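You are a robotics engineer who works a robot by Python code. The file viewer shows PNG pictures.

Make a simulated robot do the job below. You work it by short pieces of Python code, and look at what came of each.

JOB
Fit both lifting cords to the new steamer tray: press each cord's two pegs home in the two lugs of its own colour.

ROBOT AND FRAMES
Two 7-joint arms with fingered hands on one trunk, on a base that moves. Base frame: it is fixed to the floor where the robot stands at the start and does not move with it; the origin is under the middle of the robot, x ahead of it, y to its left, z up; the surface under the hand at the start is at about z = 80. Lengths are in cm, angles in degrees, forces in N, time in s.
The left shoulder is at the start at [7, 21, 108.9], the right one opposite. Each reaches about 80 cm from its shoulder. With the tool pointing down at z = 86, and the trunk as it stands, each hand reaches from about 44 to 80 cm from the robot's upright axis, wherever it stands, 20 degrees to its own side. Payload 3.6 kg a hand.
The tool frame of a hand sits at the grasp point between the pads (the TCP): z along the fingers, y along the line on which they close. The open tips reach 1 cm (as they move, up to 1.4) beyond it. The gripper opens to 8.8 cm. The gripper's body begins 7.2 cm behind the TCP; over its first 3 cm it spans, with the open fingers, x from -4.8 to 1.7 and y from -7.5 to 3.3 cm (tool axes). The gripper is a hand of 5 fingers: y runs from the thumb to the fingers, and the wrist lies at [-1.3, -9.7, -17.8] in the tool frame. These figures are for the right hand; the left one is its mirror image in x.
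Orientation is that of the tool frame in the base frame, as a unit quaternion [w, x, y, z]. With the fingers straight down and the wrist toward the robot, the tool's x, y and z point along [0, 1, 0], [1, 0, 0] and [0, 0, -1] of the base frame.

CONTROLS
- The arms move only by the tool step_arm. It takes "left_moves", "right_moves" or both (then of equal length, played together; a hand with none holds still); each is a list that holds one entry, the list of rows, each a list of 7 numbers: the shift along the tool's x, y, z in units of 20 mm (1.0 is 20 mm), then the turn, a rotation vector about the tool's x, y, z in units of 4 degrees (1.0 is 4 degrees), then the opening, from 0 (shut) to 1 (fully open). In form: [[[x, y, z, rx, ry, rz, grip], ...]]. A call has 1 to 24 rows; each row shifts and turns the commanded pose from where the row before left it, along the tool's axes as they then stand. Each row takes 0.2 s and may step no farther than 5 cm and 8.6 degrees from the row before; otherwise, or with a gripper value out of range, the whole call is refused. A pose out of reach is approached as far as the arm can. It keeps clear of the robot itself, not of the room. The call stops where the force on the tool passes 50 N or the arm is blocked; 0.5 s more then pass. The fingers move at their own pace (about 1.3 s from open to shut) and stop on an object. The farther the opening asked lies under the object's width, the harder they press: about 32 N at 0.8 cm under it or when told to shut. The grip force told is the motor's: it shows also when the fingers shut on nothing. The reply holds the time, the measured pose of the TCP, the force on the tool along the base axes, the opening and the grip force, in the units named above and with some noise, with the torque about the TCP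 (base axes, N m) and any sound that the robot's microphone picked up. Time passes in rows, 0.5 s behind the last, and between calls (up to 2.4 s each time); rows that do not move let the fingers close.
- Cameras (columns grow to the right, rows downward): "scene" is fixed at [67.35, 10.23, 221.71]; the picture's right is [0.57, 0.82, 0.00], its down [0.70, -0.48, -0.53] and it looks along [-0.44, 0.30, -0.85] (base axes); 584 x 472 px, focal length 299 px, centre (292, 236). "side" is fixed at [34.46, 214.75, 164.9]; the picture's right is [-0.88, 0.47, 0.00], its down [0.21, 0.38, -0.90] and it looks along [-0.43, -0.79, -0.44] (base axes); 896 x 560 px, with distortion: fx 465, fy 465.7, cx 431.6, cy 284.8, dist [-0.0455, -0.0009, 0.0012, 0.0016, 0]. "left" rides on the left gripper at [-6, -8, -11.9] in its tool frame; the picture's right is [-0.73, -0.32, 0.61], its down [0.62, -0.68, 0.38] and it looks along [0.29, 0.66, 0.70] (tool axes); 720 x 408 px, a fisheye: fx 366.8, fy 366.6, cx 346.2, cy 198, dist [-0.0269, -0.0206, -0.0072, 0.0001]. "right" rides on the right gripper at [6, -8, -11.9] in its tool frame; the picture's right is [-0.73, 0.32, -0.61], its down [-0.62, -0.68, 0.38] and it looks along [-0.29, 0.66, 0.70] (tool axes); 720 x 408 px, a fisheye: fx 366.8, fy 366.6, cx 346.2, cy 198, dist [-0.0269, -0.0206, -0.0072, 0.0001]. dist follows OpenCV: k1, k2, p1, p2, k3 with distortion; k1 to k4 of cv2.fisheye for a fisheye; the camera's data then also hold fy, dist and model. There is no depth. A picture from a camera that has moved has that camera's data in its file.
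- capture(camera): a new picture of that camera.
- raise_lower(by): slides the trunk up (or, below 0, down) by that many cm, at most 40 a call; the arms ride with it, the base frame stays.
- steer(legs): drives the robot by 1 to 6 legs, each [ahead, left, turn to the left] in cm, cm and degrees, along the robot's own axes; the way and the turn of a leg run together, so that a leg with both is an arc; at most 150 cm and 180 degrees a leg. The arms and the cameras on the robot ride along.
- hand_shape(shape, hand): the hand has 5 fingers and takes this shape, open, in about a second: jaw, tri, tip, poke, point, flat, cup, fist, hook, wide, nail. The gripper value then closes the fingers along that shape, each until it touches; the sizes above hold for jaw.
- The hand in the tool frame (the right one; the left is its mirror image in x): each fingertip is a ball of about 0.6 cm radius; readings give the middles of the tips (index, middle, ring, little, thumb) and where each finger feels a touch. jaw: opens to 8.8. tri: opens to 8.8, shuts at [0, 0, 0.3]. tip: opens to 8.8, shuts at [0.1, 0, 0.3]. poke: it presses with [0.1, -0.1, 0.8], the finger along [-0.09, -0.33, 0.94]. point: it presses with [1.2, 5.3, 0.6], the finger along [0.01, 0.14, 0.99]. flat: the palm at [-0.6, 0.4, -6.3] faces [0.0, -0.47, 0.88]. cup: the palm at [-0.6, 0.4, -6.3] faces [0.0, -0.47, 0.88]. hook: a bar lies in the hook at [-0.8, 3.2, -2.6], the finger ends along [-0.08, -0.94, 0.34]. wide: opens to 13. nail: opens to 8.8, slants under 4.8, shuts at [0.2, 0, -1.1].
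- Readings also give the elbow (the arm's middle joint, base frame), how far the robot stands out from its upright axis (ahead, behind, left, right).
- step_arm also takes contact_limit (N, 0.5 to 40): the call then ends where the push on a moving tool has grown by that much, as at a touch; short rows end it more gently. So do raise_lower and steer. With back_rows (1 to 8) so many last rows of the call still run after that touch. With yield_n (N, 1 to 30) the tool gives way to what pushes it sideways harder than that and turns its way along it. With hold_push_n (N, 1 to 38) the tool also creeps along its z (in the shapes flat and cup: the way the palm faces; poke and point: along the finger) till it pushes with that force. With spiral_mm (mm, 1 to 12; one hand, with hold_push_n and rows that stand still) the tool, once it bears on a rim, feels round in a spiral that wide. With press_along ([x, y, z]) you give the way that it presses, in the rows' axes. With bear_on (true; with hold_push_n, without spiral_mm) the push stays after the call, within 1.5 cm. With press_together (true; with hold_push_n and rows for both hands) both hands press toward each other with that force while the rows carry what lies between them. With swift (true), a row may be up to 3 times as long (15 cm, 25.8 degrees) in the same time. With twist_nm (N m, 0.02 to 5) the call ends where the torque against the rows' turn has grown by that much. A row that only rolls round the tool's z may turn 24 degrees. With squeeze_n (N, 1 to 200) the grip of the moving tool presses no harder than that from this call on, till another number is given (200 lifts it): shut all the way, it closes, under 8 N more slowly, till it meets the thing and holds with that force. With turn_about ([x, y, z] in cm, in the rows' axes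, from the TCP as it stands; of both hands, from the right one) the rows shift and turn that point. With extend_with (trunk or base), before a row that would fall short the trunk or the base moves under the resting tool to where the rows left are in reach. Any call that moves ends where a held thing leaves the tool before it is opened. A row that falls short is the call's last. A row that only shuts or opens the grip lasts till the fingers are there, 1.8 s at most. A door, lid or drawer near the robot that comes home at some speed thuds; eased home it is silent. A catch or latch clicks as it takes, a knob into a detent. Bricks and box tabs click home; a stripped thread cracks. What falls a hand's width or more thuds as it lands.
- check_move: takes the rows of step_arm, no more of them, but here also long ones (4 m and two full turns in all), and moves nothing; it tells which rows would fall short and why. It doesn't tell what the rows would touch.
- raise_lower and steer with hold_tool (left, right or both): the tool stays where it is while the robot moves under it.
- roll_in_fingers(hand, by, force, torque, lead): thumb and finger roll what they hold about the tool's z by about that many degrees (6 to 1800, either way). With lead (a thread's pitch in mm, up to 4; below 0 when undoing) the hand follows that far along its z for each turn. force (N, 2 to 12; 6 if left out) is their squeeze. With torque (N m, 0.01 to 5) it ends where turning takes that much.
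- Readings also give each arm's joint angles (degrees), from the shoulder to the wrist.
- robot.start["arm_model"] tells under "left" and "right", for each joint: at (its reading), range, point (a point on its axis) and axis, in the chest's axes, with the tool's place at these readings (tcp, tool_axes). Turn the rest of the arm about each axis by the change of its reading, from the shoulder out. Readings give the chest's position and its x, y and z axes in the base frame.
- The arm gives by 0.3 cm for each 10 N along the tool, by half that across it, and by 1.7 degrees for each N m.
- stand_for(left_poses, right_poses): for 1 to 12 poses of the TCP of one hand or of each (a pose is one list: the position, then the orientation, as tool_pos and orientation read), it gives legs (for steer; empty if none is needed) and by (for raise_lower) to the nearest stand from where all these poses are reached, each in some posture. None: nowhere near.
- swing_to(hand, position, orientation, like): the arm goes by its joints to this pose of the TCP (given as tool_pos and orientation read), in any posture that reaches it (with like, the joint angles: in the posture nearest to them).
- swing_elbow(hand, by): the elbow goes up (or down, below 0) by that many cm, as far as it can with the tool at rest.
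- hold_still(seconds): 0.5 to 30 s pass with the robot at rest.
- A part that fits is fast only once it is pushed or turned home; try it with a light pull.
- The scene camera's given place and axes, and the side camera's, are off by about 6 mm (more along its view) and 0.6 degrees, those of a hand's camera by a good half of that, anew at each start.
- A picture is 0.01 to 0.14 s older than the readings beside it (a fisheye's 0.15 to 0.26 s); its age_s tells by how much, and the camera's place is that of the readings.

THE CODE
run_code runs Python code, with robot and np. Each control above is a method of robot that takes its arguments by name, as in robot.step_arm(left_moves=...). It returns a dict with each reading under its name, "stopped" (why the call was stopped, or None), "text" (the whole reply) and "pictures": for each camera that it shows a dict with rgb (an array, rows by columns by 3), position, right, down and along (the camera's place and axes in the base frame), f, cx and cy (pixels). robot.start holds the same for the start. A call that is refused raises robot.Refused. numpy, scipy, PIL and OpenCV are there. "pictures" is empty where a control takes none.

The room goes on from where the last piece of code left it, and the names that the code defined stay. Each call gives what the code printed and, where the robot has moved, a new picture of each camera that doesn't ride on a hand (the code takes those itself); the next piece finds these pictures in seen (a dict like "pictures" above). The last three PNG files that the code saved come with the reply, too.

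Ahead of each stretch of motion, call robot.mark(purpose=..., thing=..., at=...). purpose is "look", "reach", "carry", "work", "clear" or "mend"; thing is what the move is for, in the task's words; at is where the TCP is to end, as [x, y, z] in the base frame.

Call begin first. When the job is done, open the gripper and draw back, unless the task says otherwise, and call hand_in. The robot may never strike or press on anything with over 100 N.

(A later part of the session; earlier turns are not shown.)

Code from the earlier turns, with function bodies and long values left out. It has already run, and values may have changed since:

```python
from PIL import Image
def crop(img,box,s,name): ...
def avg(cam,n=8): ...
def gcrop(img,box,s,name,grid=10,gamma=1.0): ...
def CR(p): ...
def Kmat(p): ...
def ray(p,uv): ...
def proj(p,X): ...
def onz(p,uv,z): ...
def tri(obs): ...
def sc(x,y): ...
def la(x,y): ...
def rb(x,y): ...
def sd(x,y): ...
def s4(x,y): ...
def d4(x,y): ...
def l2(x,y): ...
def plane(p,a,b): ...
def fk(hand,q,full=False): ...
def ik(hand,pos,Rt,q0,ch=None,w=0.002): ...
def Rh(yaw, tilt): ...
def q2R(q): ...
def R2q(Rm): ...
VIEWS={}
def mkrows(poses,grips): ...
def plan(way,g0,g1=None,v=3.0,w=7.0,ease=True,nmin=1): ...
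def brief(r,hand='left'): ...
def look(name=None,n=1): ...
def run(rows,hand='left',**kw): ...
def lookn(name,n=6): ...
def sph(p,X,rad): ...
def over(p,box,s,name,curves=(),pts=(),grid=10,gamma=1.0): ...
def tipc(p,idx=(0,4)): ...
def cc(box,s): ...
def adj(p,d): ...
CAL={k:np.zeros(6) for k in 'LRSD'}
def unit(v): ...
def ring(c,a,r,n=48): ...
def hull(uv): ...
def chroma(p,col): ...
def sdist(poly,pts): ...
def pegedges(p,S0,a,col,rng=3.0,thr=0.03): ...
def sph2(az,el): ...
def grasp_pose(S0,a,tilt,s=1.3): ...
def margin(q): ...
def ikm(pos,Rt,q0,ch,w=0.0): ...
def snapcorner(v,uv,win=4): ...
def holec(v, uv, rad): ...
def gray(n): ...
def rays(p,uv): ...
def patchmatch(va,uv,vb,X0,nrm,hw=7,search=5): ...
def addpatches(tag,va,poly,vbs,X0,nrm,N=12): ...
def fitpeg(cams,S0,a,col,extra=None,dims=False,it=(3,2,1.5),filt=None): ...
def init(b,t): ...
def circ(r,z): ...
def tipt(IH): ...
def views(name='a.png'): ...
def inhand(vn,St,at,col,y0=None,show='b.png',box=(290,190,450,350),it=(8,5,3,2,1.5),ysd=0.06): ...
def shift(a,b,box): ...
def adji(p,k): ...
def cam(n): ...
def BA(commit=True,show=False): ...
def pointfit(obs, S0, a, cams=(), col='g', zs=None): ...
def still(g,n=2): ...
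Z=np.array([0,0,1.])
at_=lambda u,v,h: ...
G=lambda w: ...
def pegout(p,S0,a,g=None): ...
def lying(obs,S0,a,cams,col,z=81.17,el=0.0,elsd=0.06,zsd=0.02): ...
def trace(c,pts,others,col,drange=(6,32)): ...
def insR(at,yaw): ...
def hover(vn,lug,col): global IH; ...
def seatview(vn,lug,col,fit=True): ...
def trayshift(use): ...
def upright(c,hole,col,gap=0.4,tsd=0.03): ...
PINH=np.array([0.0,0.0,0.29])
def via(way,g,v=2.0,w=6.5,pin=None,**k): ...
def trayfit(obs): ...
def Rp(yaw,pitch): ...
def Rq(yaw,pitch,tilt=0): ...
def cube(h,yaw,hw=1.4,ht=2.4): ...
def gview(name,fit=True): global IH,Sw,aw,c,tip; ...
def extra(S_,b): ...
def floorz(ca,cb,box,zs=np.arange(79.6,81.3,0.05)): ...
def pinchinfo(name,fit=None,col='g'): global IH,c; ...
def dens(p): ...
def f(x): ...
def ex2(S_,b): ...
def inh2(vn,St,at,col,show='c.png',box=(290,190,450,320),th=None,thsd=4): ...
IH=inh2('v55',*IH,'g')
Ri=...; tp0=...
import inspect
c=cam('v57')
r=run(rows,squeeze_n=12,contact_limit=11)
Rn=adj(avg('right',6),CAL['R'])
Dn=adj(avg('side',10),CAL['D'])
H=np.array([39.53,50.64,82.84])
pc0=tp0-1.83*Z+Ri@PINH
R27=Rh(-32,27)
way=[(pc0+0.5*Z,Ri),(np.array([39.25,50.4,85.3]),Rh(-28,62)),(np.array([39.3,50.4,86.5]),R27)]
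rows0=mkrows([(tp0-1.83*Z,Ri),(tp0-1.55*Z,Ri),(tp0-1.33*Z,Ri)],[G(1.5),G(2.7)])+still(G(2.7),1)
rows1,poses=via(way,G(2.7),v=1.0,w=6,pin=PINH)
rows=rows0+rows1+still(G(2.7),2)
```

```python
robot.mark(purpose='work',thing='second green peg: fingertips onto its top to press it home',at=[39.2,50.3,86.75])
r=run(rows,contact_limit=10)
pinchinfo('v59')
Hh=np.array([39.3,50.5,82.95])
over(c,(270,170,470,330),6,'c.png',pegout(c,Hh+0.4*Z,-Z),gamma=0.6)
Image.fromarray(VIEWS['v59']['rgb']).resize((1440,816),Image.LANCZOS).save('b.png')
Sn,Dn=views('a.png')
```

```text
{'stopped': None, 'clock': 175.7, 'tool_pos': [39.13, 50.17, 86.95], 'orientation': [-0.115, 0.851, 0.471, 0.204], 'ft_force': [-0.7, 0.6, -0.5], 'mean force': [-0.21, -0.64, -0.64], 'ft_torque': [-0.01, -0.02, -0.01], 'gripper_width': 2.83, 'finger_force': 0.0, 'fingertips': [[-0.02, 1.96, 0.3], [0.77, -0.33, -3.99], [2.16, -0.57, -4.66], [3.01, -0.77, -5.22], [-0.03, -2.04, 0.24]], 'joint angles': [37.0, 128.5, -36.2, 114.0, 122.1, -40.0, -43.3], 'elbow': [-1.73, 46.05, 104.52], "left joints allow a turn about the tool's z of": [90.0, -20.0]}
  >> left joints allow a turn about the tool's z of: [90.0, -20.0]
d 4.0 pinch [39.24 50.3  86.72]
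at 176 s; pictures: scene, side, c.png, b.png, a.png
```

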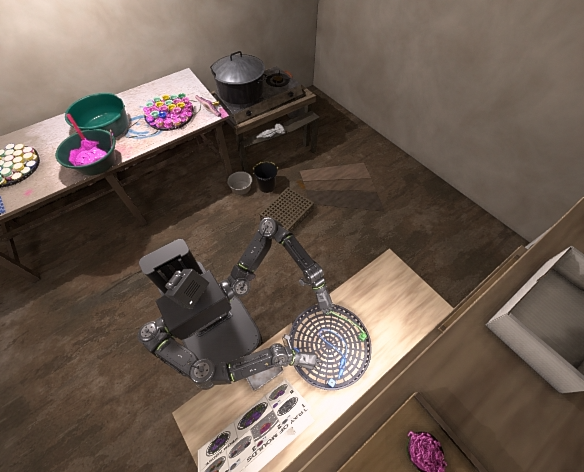

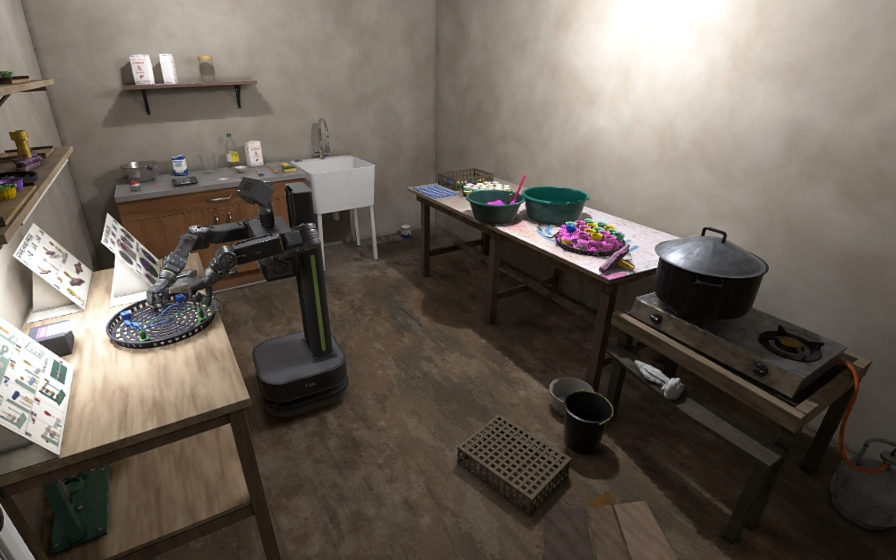

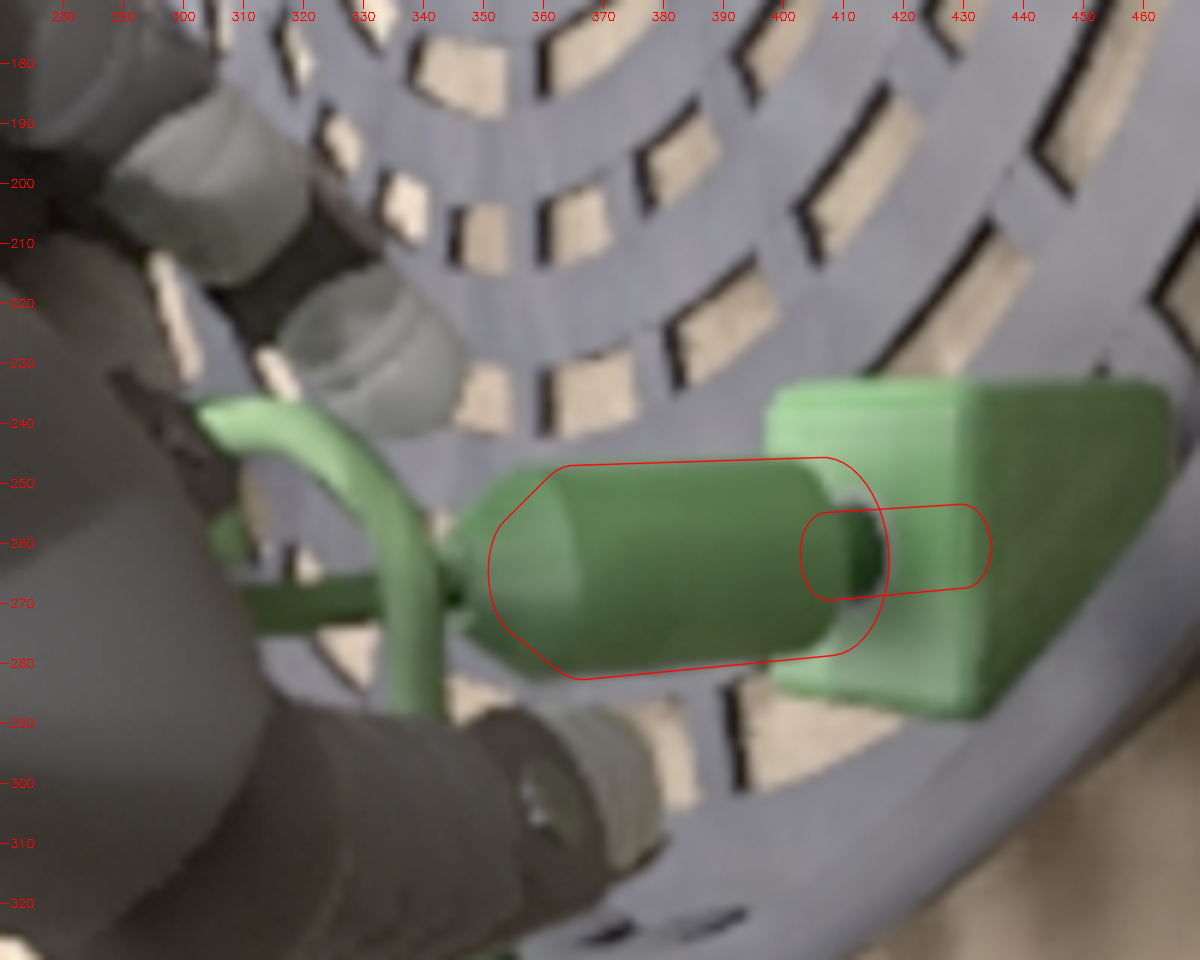

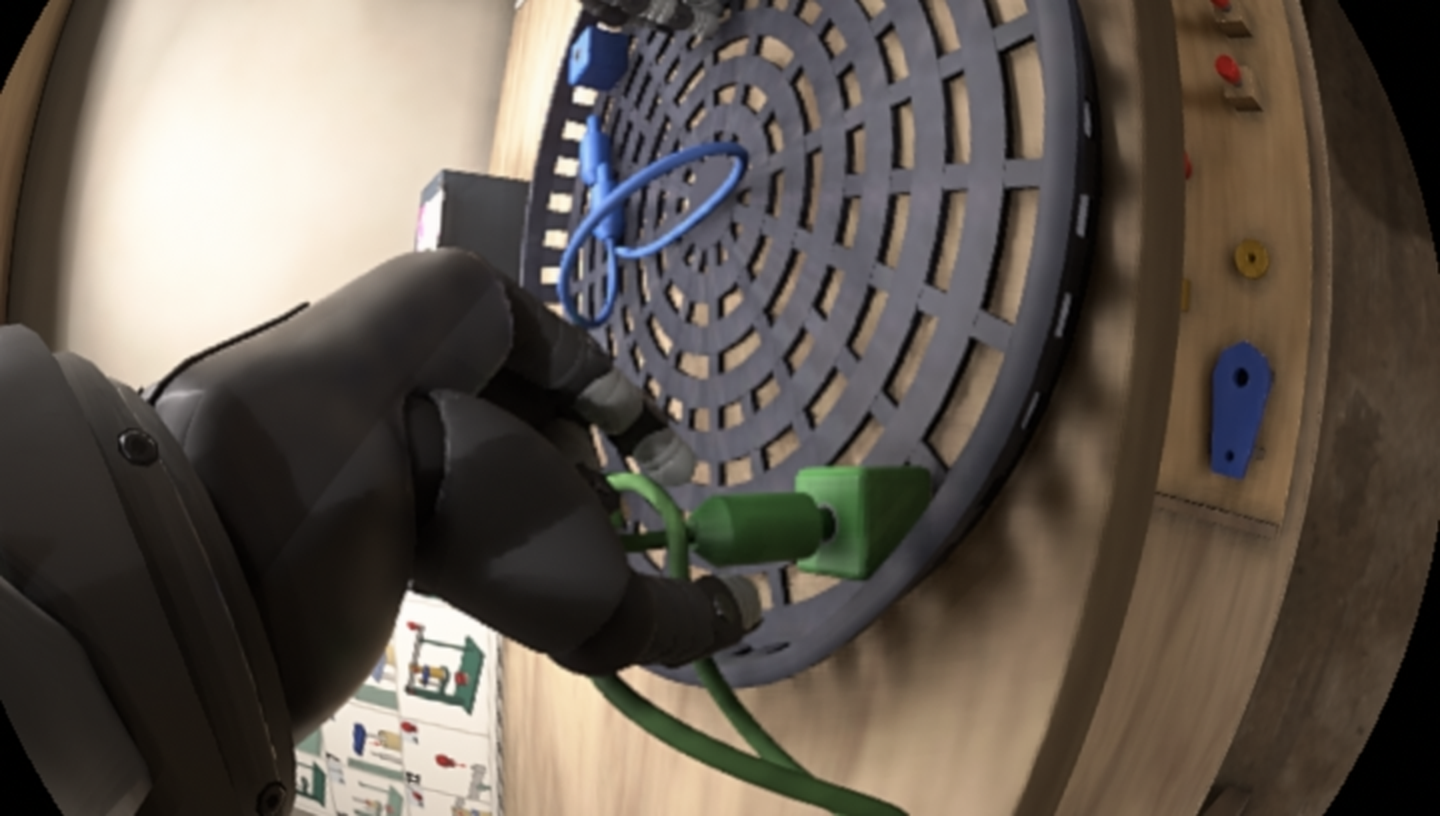

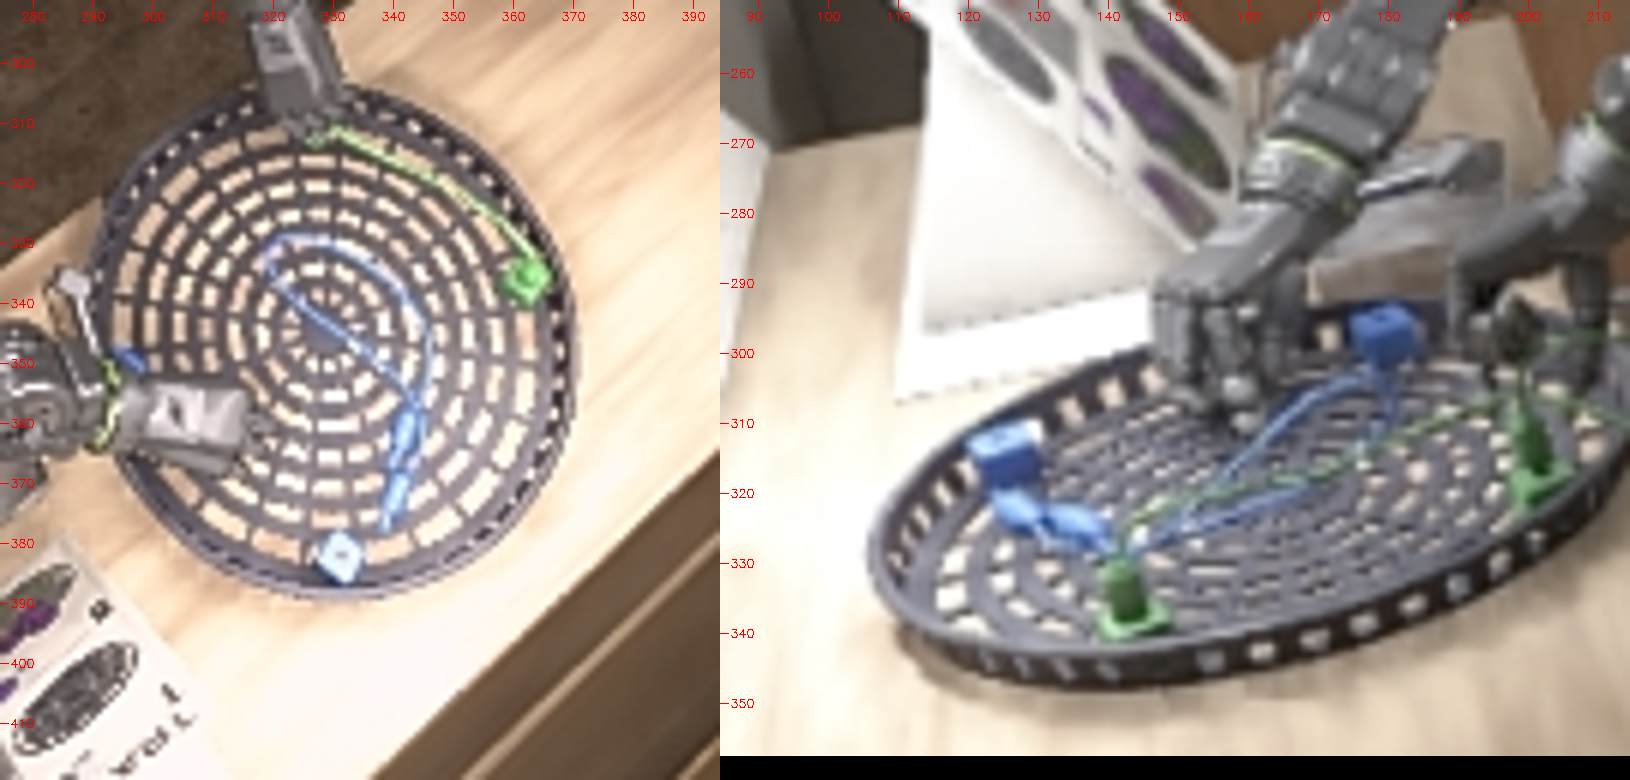

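```python
for z0 in (83.35,83.55,83.75):
    S,b,Es=fitpeg([c],np.array([39.3,50.45,83.7]),-Z,'g',extra=lambda S,b:np.r_[(S[2]-z0)/0.05,b[:2]/0.02],it=(5,3,2,1.5))
    print(np.linalg.norm(S-c['position']))
S,b,Es=fitpeg([c],np.array([39.3,50.45,83.7]),-Z,'g',extra=lambda S,b:np.r_[b[:2]/0.02],it=(5,3,2,1.5))
over(c,(270,170,470,330),6,'c.png',pegout(c,S,b),gamma=0.6,pts=[proj(c,np.array([c['tp']+c['tR']@c['tips'][i] for i in (0,4)]))])
print(c['position'],onz(c,(412.5,261.5),82.95),onz(c,(412.5,261.5),83.1))
```

```text
fit S [39.85 50.68 83.38] a [-0.02 -0.01 -1.  ] med res 0.23 113 
18.634621631974056
fit S [39.65 50.61 83.52] a [-0.01 -0.   -1.  ] med res 0.25 114 
18.38766524837313
fit S [39.48 50.55 83.65] a [ 0.01  0.01 -1.  ] med res 0.4 112 
18.160814591330663
fit S [39.74 50.64 83.45] a [-0.01 -0.01 -1.  ] med res 0.23 113 
[26.11 45.31 94.77] [39.39 50.51 82.95] [39.22 50.45 83.1 ]
at 176 s; pictures: c.png
```

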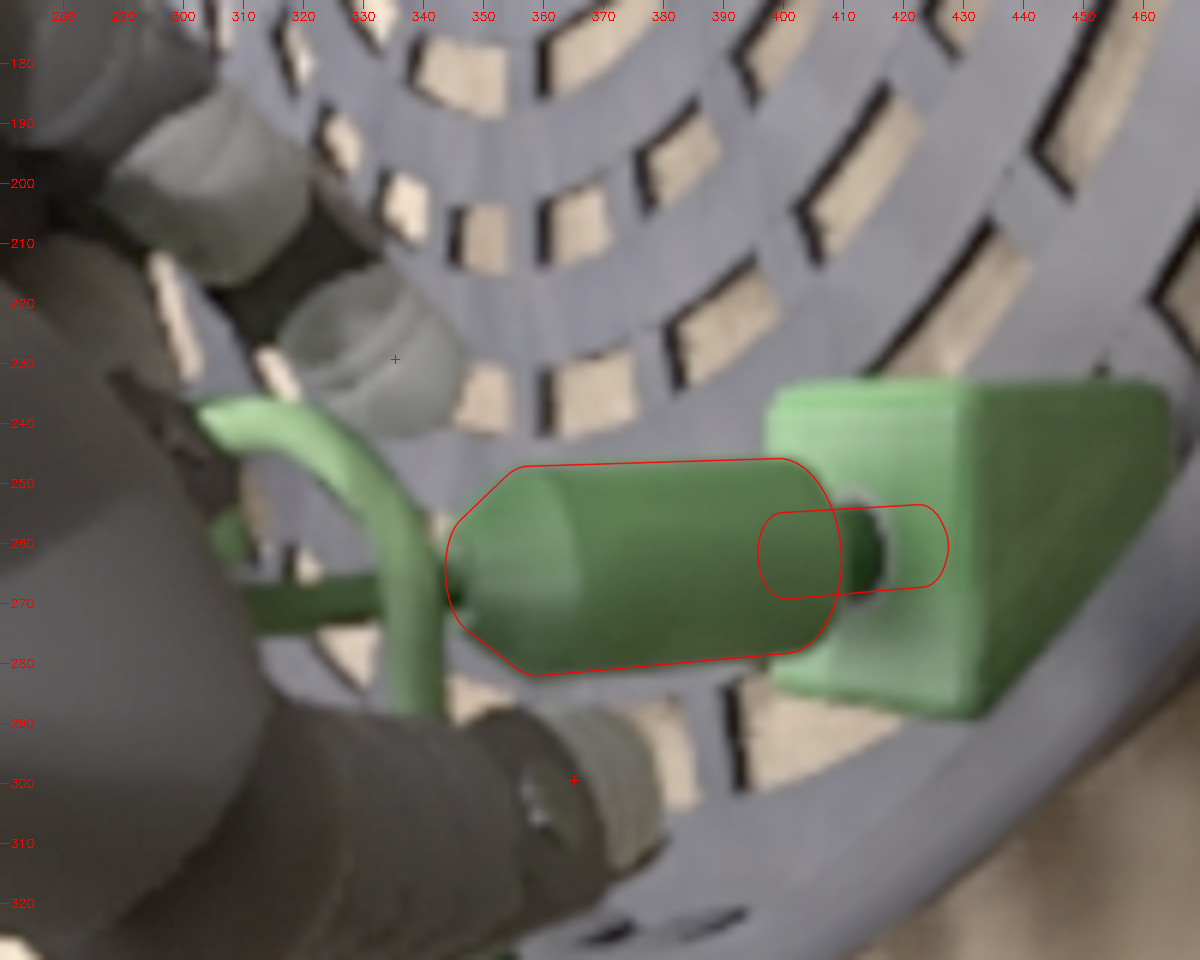

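```python
p0=poses[-1][0]; d=np.array([39.5,50.55,86.62])-np.array([39.24,50.3,86.72])
p1=p0+d
rows=mkrows([(p0,R27),(p0+d*0.6,R27),(p1,R27)],[G(2.2),G(1.6)])+still(0,3)
r=run(rows,squeeze_n=14)
pinchinfo('v60')
over(c,(270,170,470,330),6,'c.png',pegout(c,S,b),gamma=0.6,pts=[proj(c,np.array([c['tp']+c['tR']@c['tips'][i] for i in (0,4)]))])
```

```text
{'stopped': None, 'clock': 177.5, 'tool_pos': [39.46, 50.25, 86.98], 'orientation': [-0.115, 0.85, 0.471, 0.206], 'ft_force': [-1.5, -4.2, 4.6], 'mean force': [-1.82, -3.06, 4.02], 'ft_torque': [0.0, -0.01, 0.02], 'gripper_width': 1.07, 'finger_force': 5.1, 'fingertips': [[-0.08, 0.7, 0.22], [0.71, -0.28, -4.37], [2.08, -0.43, -4.93], [3.1, -0.6, -5.49], [-0.05, -0.66, 0.1]], 'touch': [[-0.08, 0.46, 0.6], None, None, None, [-0.1, -0.36, 0.49]], 'joint angles': [36.7, 127.9, -35.8, 113.2, 122.0, -40.3, -43.5], 'elbow': [-1.52, 46.31, 104.43], "left joints allow a turn about the tool's z of": [90.0, -20.0]}
  >> left joints allow a turn about the tool's z of: [90.0, -20.0]
d 1.37 pinch [39.4  50.26 86.86]
0 [ 0.   -0.24  0.38] 0.45 world [-0.25  0.61 -0.75]
4 [-0.05  0.3   0.39] 0.49 world [ 0.66 -0.09 -0.75]
at 178 s; pictures: scene, side, c.png
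```

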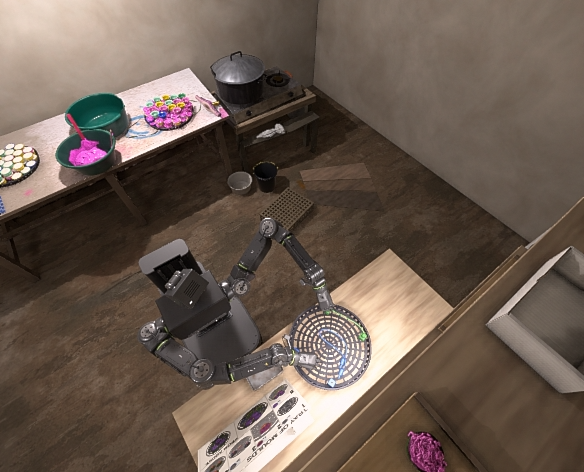

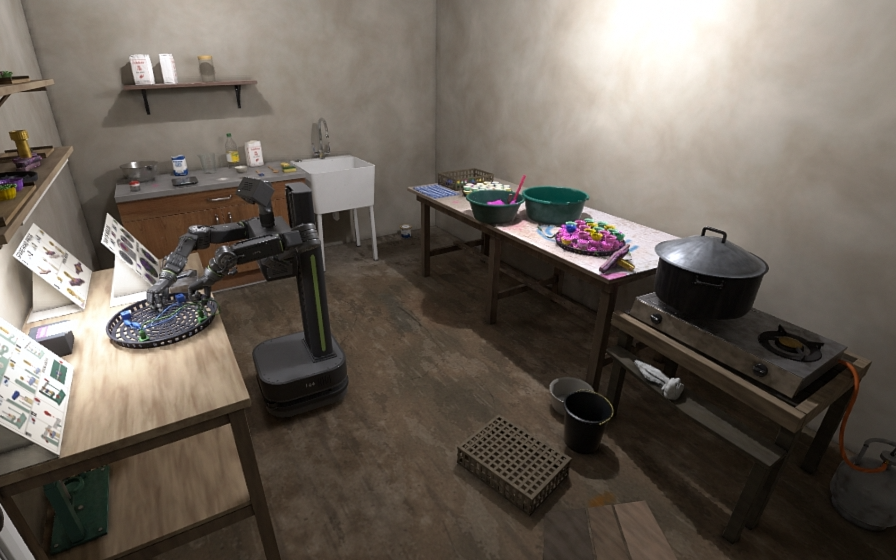

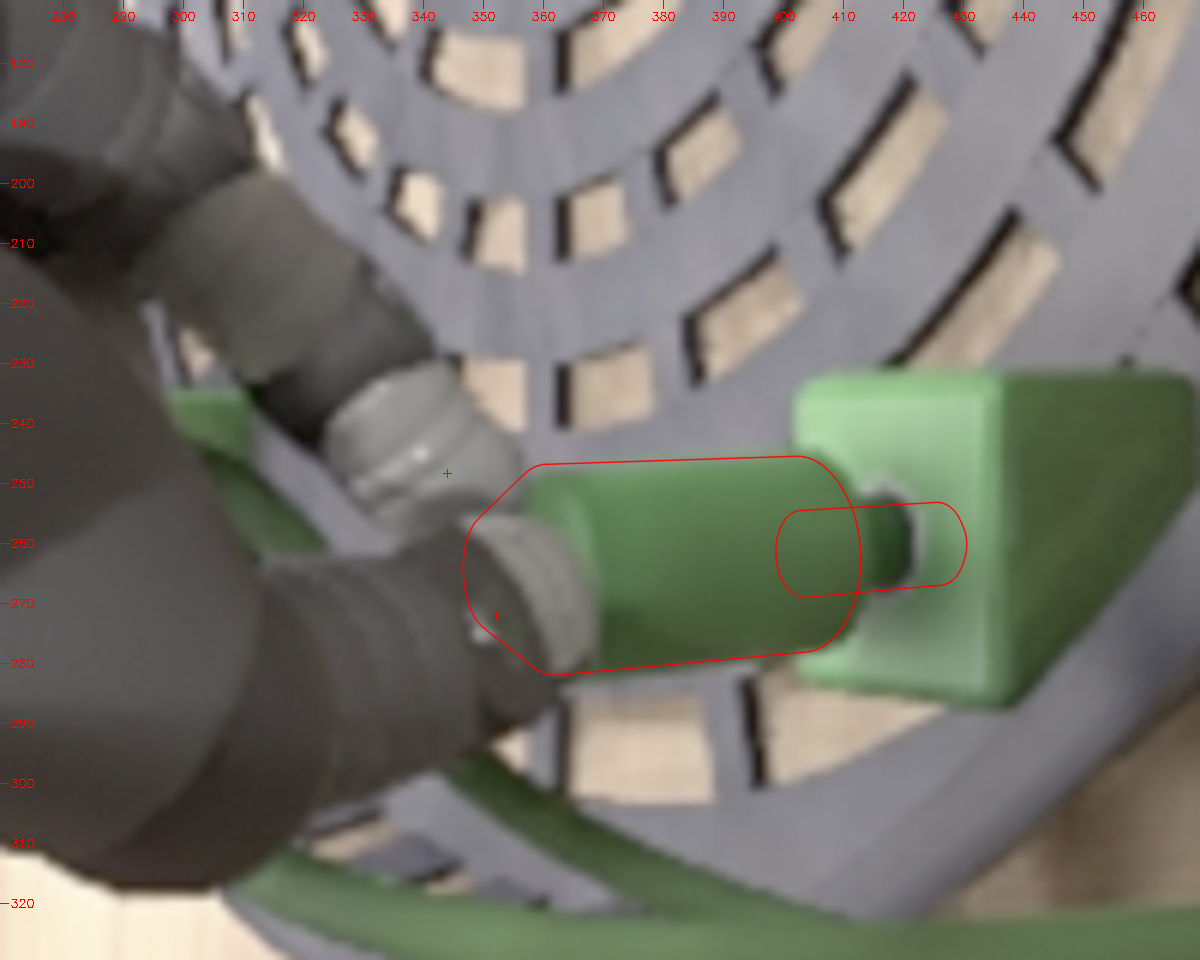

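```python
robot.mark(purpose='work',thing='press the second green peg home',at=[39.45,50.3,85.6])
poses=[(p1-0.17*i*Z,R27) for i in range(13)]
rows=mkrows(poses,[0]*12)+still(0,2)
r=run(rows,squeeze_n=20,contact_limit=28)
print([l for l in r['text'].split('\n') if 'sound' in l or 'snap' in l or 'stop' in l], r['stopped'])
pinchinfo('v61')
over(c,(270,170,470,330),6,'c.png',pegout(c,S,b),gamma=0.6,pts=[proj(c,np.array([c['tp']+c['tR']@c['tips'][i] for i in (0,4)]))])
```

```text
{'stopped': None, 'clock': 180.5, 'tool_pos': [38.86, 49.84, 86.19], 'orientation': [-0.118, 0.848, 0.471, 0.214], 'ft_force': [-9.7, -8.2, 27.0], 'mean force': [-8.99, -7.8, 27.38], 'ft_torque': [0.19, -0.05, 0.06], 'gripper_width': 1.1, 'finger_force': 5.2, 'fingertips': [[-0.03, 0.97, 0.3], [0.66, -0.27, -4.28], [2.08, -0.43, -4.93], [3.06, -0.72, -5.52], [0.66, -0.52, 0.06]], 'touch': [[0.36, 0.85, 0.65], None, None, None, [0.72, -0.37, 0.32]], 'joint angles': [36.5, 128.9, -38.1, 115.3, 121.1, -36.8, -43.2], 'elbow': [-1.9, 46.22, 104.78], "left joints allow a turn about the tool's z of": [100.0, -20.0]}
  >> left joints allow a turn about the tool's z of: [100.0, -20.0]
[] None
d 1.66 pinch [39.29 50.13 86.14]
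0 [ 0.39 -0.12  0.35] 0.54 world [ 0.31  0.92 -0.23]
4 [0.06 0.15 0.26] 0.31 world [ 0.72  0.23 -0.66]
at 181 s; pictures: scene, side, c.png
```

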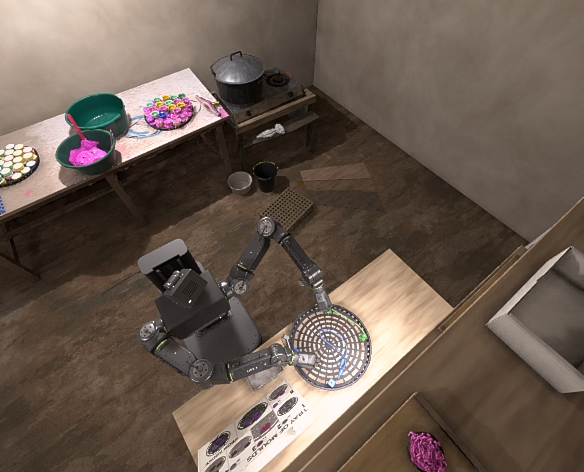

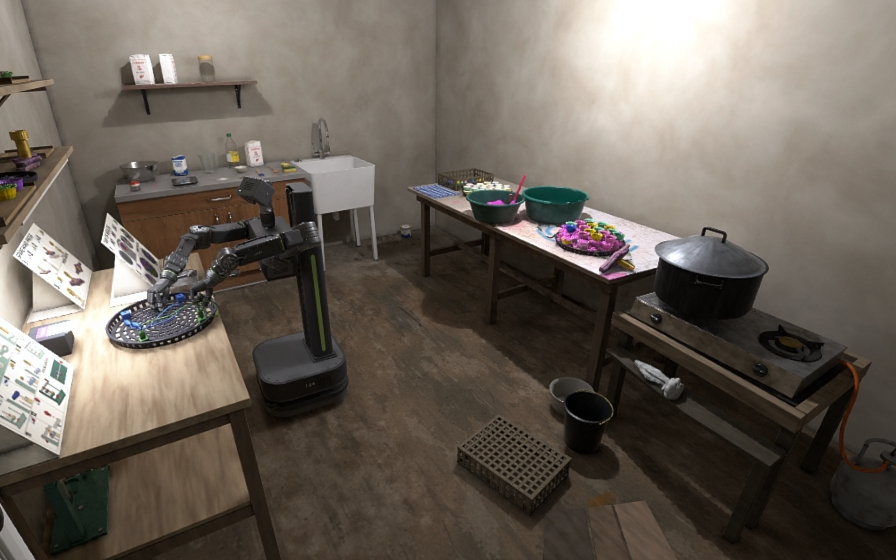

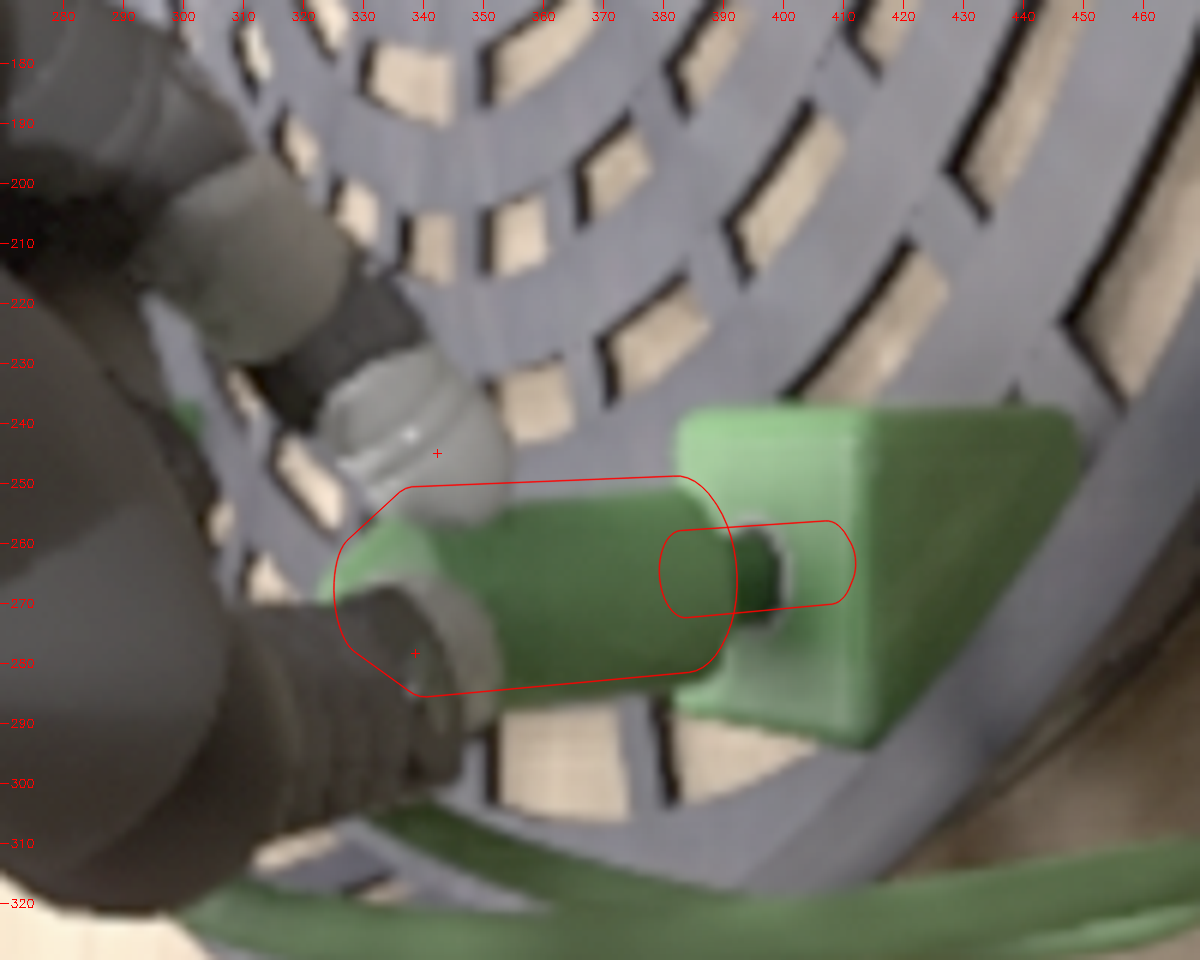

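```python
robot.mark(purpose='mend',thing='re-seat the fingertips on the second green peg',at=[39.7,50.65,86.9])
R15=Rh(-32,15)
pc=poses[-1][0]+R27@PINH; print(pc)
way=[(pc,R27),(np.array([39.4,50.4,85.7]),R27),(np.array([39.55,50.5,86.7]),Rh(-32,23)),(np.array([39.76,50.74,86.55]),R15)]
rows,poses=via(way,G(1.8),v=0.7,w=6)
rows[0][6]=0.; rows[1][6]=G(0.8)
rows+=still(G(1.8),1)
assert robot.check_move(left_moves=[rows])['text'].startswith('every')
r=run(rows+still(G(1.8),1))
pinchinfo('v62')
S,b,Es=fitpeg([c],np.array([39.6,50.6,83.55]),-Z,'g',extra=lambda S,b:np.r_[(S[2]-83.55)/0.1,b[:2]/0.02],it=(5,3,2,1.5))
over(c,(270,170,470,330),6,'c.png',pegout(c,S,b),gamma=0.6,pts=[proj(c,np.array([c['tp']+c['tR']@c['tips'][i] for i in (0,4)]))])
```

```text
[39.56 50.65 84.36]
{'stopped': None, 'clock': 184.0, 'tool_pos': [39.76, 50.51, 86.9], 'orientation': [-0.065, 0.867, 0.481, 0.116], 'ft_force': [-1.0, -0.2, -0.6], 'mean force': [-0.17, -0.64, -0.12], 'ft_torque': [-0.01, 0.0, 0.03], 'gripper_width': 1.94, 'finger_force': 0.0, 'fingertips': [[-0.03, 1.4, 0.25], [0.7, -0.3, -3.96], [2.09, -0.61, -4.59], [2.97, -0.64, -5.15], [0.02, -1.49, 0.23]], 'joint angles': [33.8, 121.8, -31.0, 103.1, 130.1, -52.9, -45.6], 'elbow': [0.92, 48.03, 102.56], "left joints allow a turn about the tool's z of": [50.0, -40.0]}
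  >> left joints allow a turn about the tool's z of: [50.0, -40.0]
d 2.89 pinch [39.77 50.67 86.69]
fit S [39.67 50.73 83.51] a [ 0.01 -0.04 -1.  ] med res 0.26 90
at 185 s; pictures: scene, side, c.png
```

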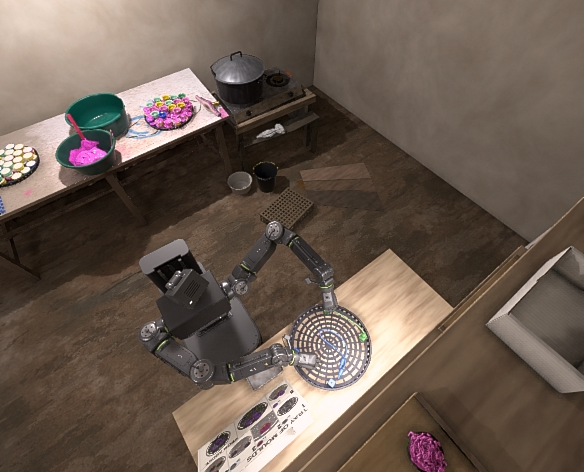

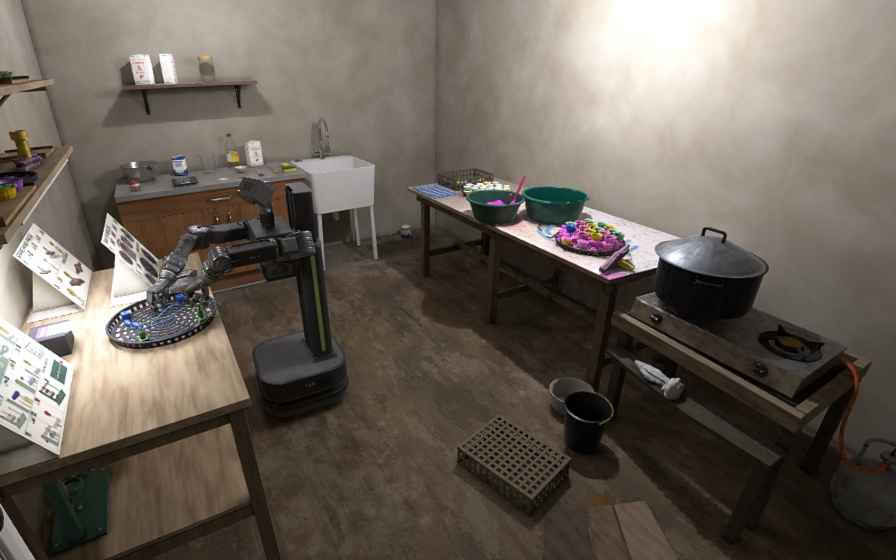

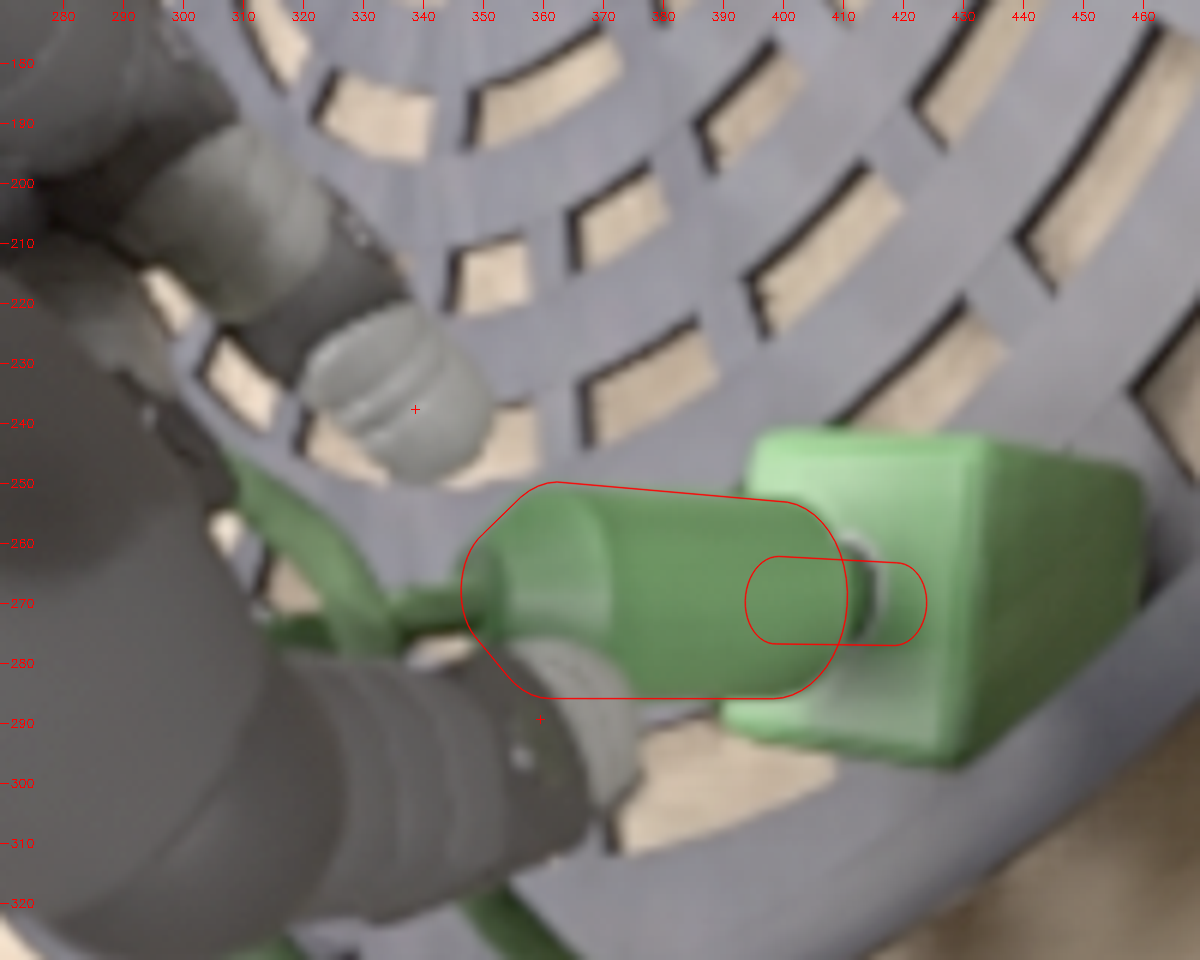

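```python
robot.mark(purpose='work',thing='press the second green peg home',at=[39.75,50.65,86.1])
p0=poses[-1][0]; p1=p0+np.array([0.0,0.12,-0.2])
rows=mkrows([(p0,R15),(p1,R15)],[G(1.0)])+still(0,3)
r=run(rows,squeeze_n=14)
pinchinfo('v63')
over(c,(270,170,470,330),6,'c.png',pegout(c,S,b),gamma=0.6,pts=[proj(c,np.array([c['tp']+c['tR']@c['tips'][i] for i in (0,4)]))])
```

```text
{'stopped': None, 'clock': 186.2, 'tool_pos': [39.74, 50.65, 86.9], 'orientation': [-0.065, 0.867, 0.481, 0.116], 'ft_force': [-1.4, -0.8, 1.6], 'mean force': [-1.07, -0.51, 1.09], 'ft_torque': [0.04, -0.07, 0.04], 'gripper_width': 1.15, 'finger_force': 5.3, 'fingertips': [[-0.07, 0.97, 0.31], [0.65, -0.27, -4.49], [2.14, -0.61, -5.1], [3.07, -0.66, -5.5], [-0.09, -0.95, 0.19]], 'touch': [[-0.13, 0.66, 0.49], None, None, None, [-0.14, -0.58, 0.46]], 'joint angles': [33.2, 122.1, -31.5, 102.9, 130.9, -52.2, -46.5], 'elbow': [0.98, 47.97, 103.23], "left joints allow a turn about the tool's z of": [50.0, -40.0]}
  >> left joints allow a turn about the tool's z of: [50.0, -40.0]
d 1.92 pinch [39.82 50.7  86.57]
0 [-0.06 -0.31  0.18] 0.36 world [-0.74  0.43 -0.52]
4 [-0.05  0.37  0.27] 0.46 world [ 0.71 -0.38 -0.59]
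at 186 s; pictures: scene, side, c.png
```

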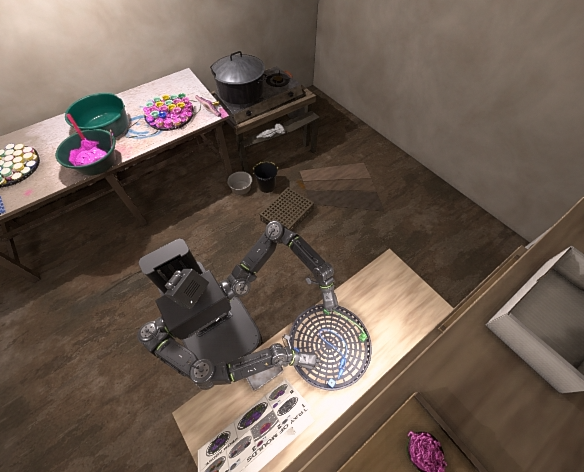

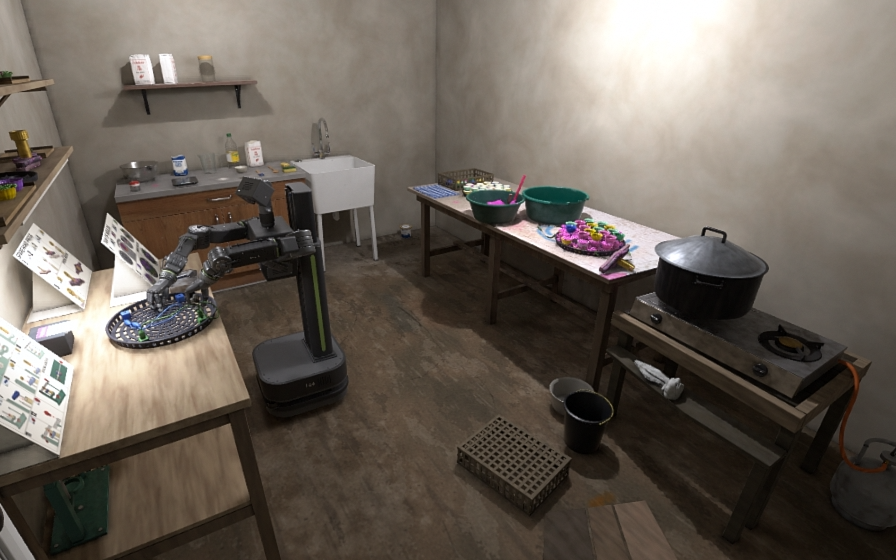

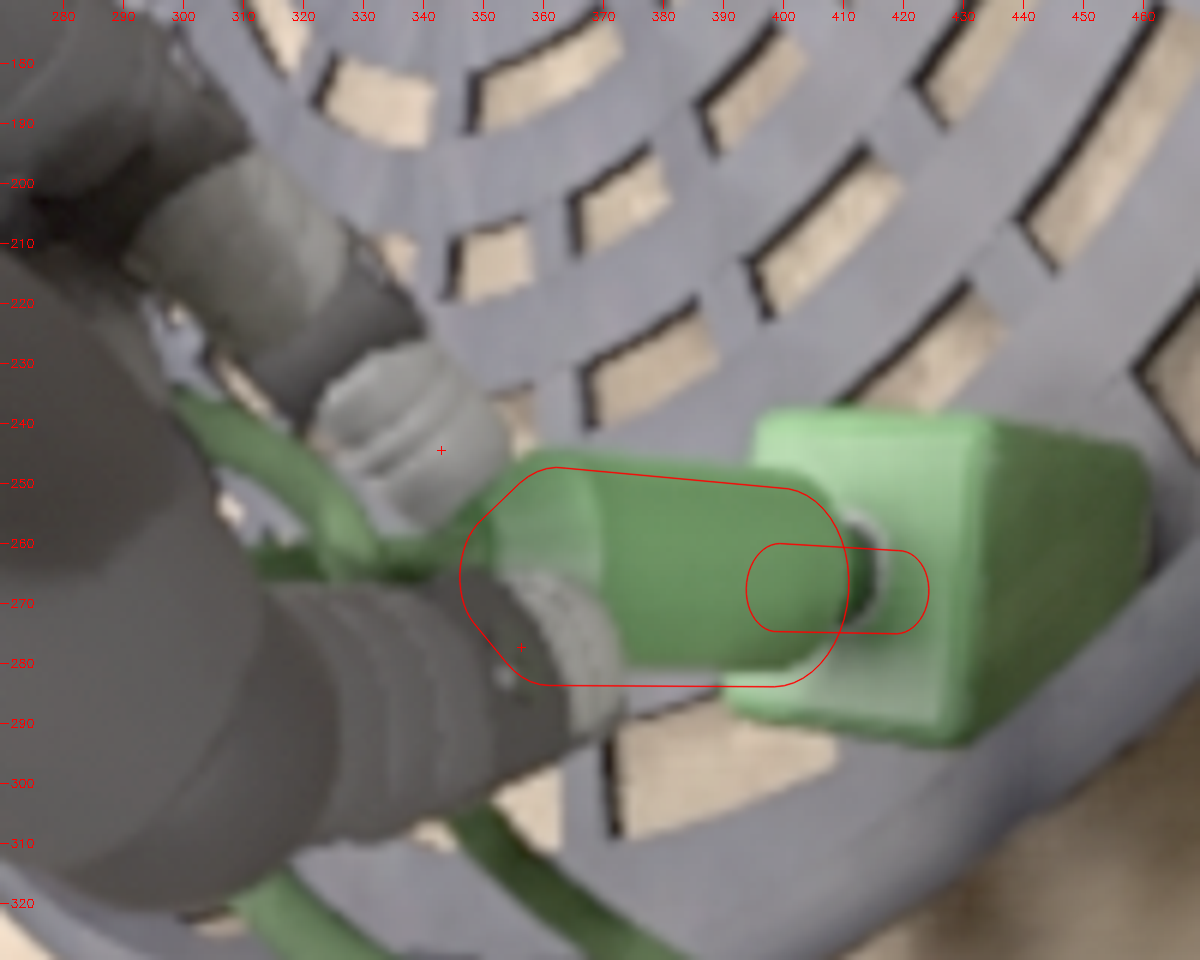

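```python
poses=[(p1-0.17*i*Z,R15) for i in range(13)]
rows=mkrows(poses,[0]*12)+still(0,2)
r=run(rows,squeeze_n=20,contact_limit=28)
print([l for l in r['text'].split('\n') if 'sound' in l or 'snap' in l or 'stop' in l], r['stopped'])
pinchinfo('v64')
over(c,(270,170,470,330),6,'c.png',pegout(c,S,b),gamma=0.6,pts=[proj(c,np.array([c['tp']+c['tR']@c['tips'][i] for i in (0,4)]))])
```

```text
{'stopped': "stopped in row 12 (left hand): the force on the tool changed by as much as was asked; the commanded pose now lies on the row's line, as far along as the tool got", 'clock': 189.2, 'tool_pos': [39.56, 50.66, 86.74], 'orientation': [-0.065, 0.865, 0.483, 0.121], 'ft_force': [-3.7, -2.7, 7.7], 'ft_torque': [-0.02, 0.03, 0.01], 'gripper_width': 1.26, 'finger_force': 5.6, 'fingertips': [[-0.14, 1.12, 0.3], [0.64, -0.25, -4.39], [2.17, -0.44, -4.99], [3.11, -0.54, -5.48], [-0.03, -1.04, 0.23]], 'touch': [[-0.14, 0.8, 0.52], None, None, None, [-0.1, -0.71, 0.48]], 'joint angles': [33.9, 121.7, -32.1, 103.4, 129.8, -51.7, -46.0], 'elbow': [1.01, 47.71, 102.85], "left joints allow a turn about the tool's z of": [50.0, -40.0]}
  >> left joints allow a turn about the tool's z of: [50.0, -40.0]
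  >> stopped in row 12 (left hand): the force on the tool changed by as much as was asked; the commanded pose now lies on the row's line, as far along as the tool got
["stopped in row 12 (left hand): the force on the tool changed by as much as was asked; the commanded pose now lies on the row's line, as far along as the tool got"] stopped in row 12 (left hand): the force on the tool changed by as much as was asked; the commanded pose now lies on the row's line, as far along as the tool got
d 2.16 pinch [39.68 50.69 86.37]
0 [ 0.   -0.32  0.22] 0.39 world [-0.62  0.56 -0.55]
4 [-0.07  0.33  0.25] 0.42 world [ 0.67 -0.41 -0.62]
at 189 s; pictures: scene, side, c.png
```

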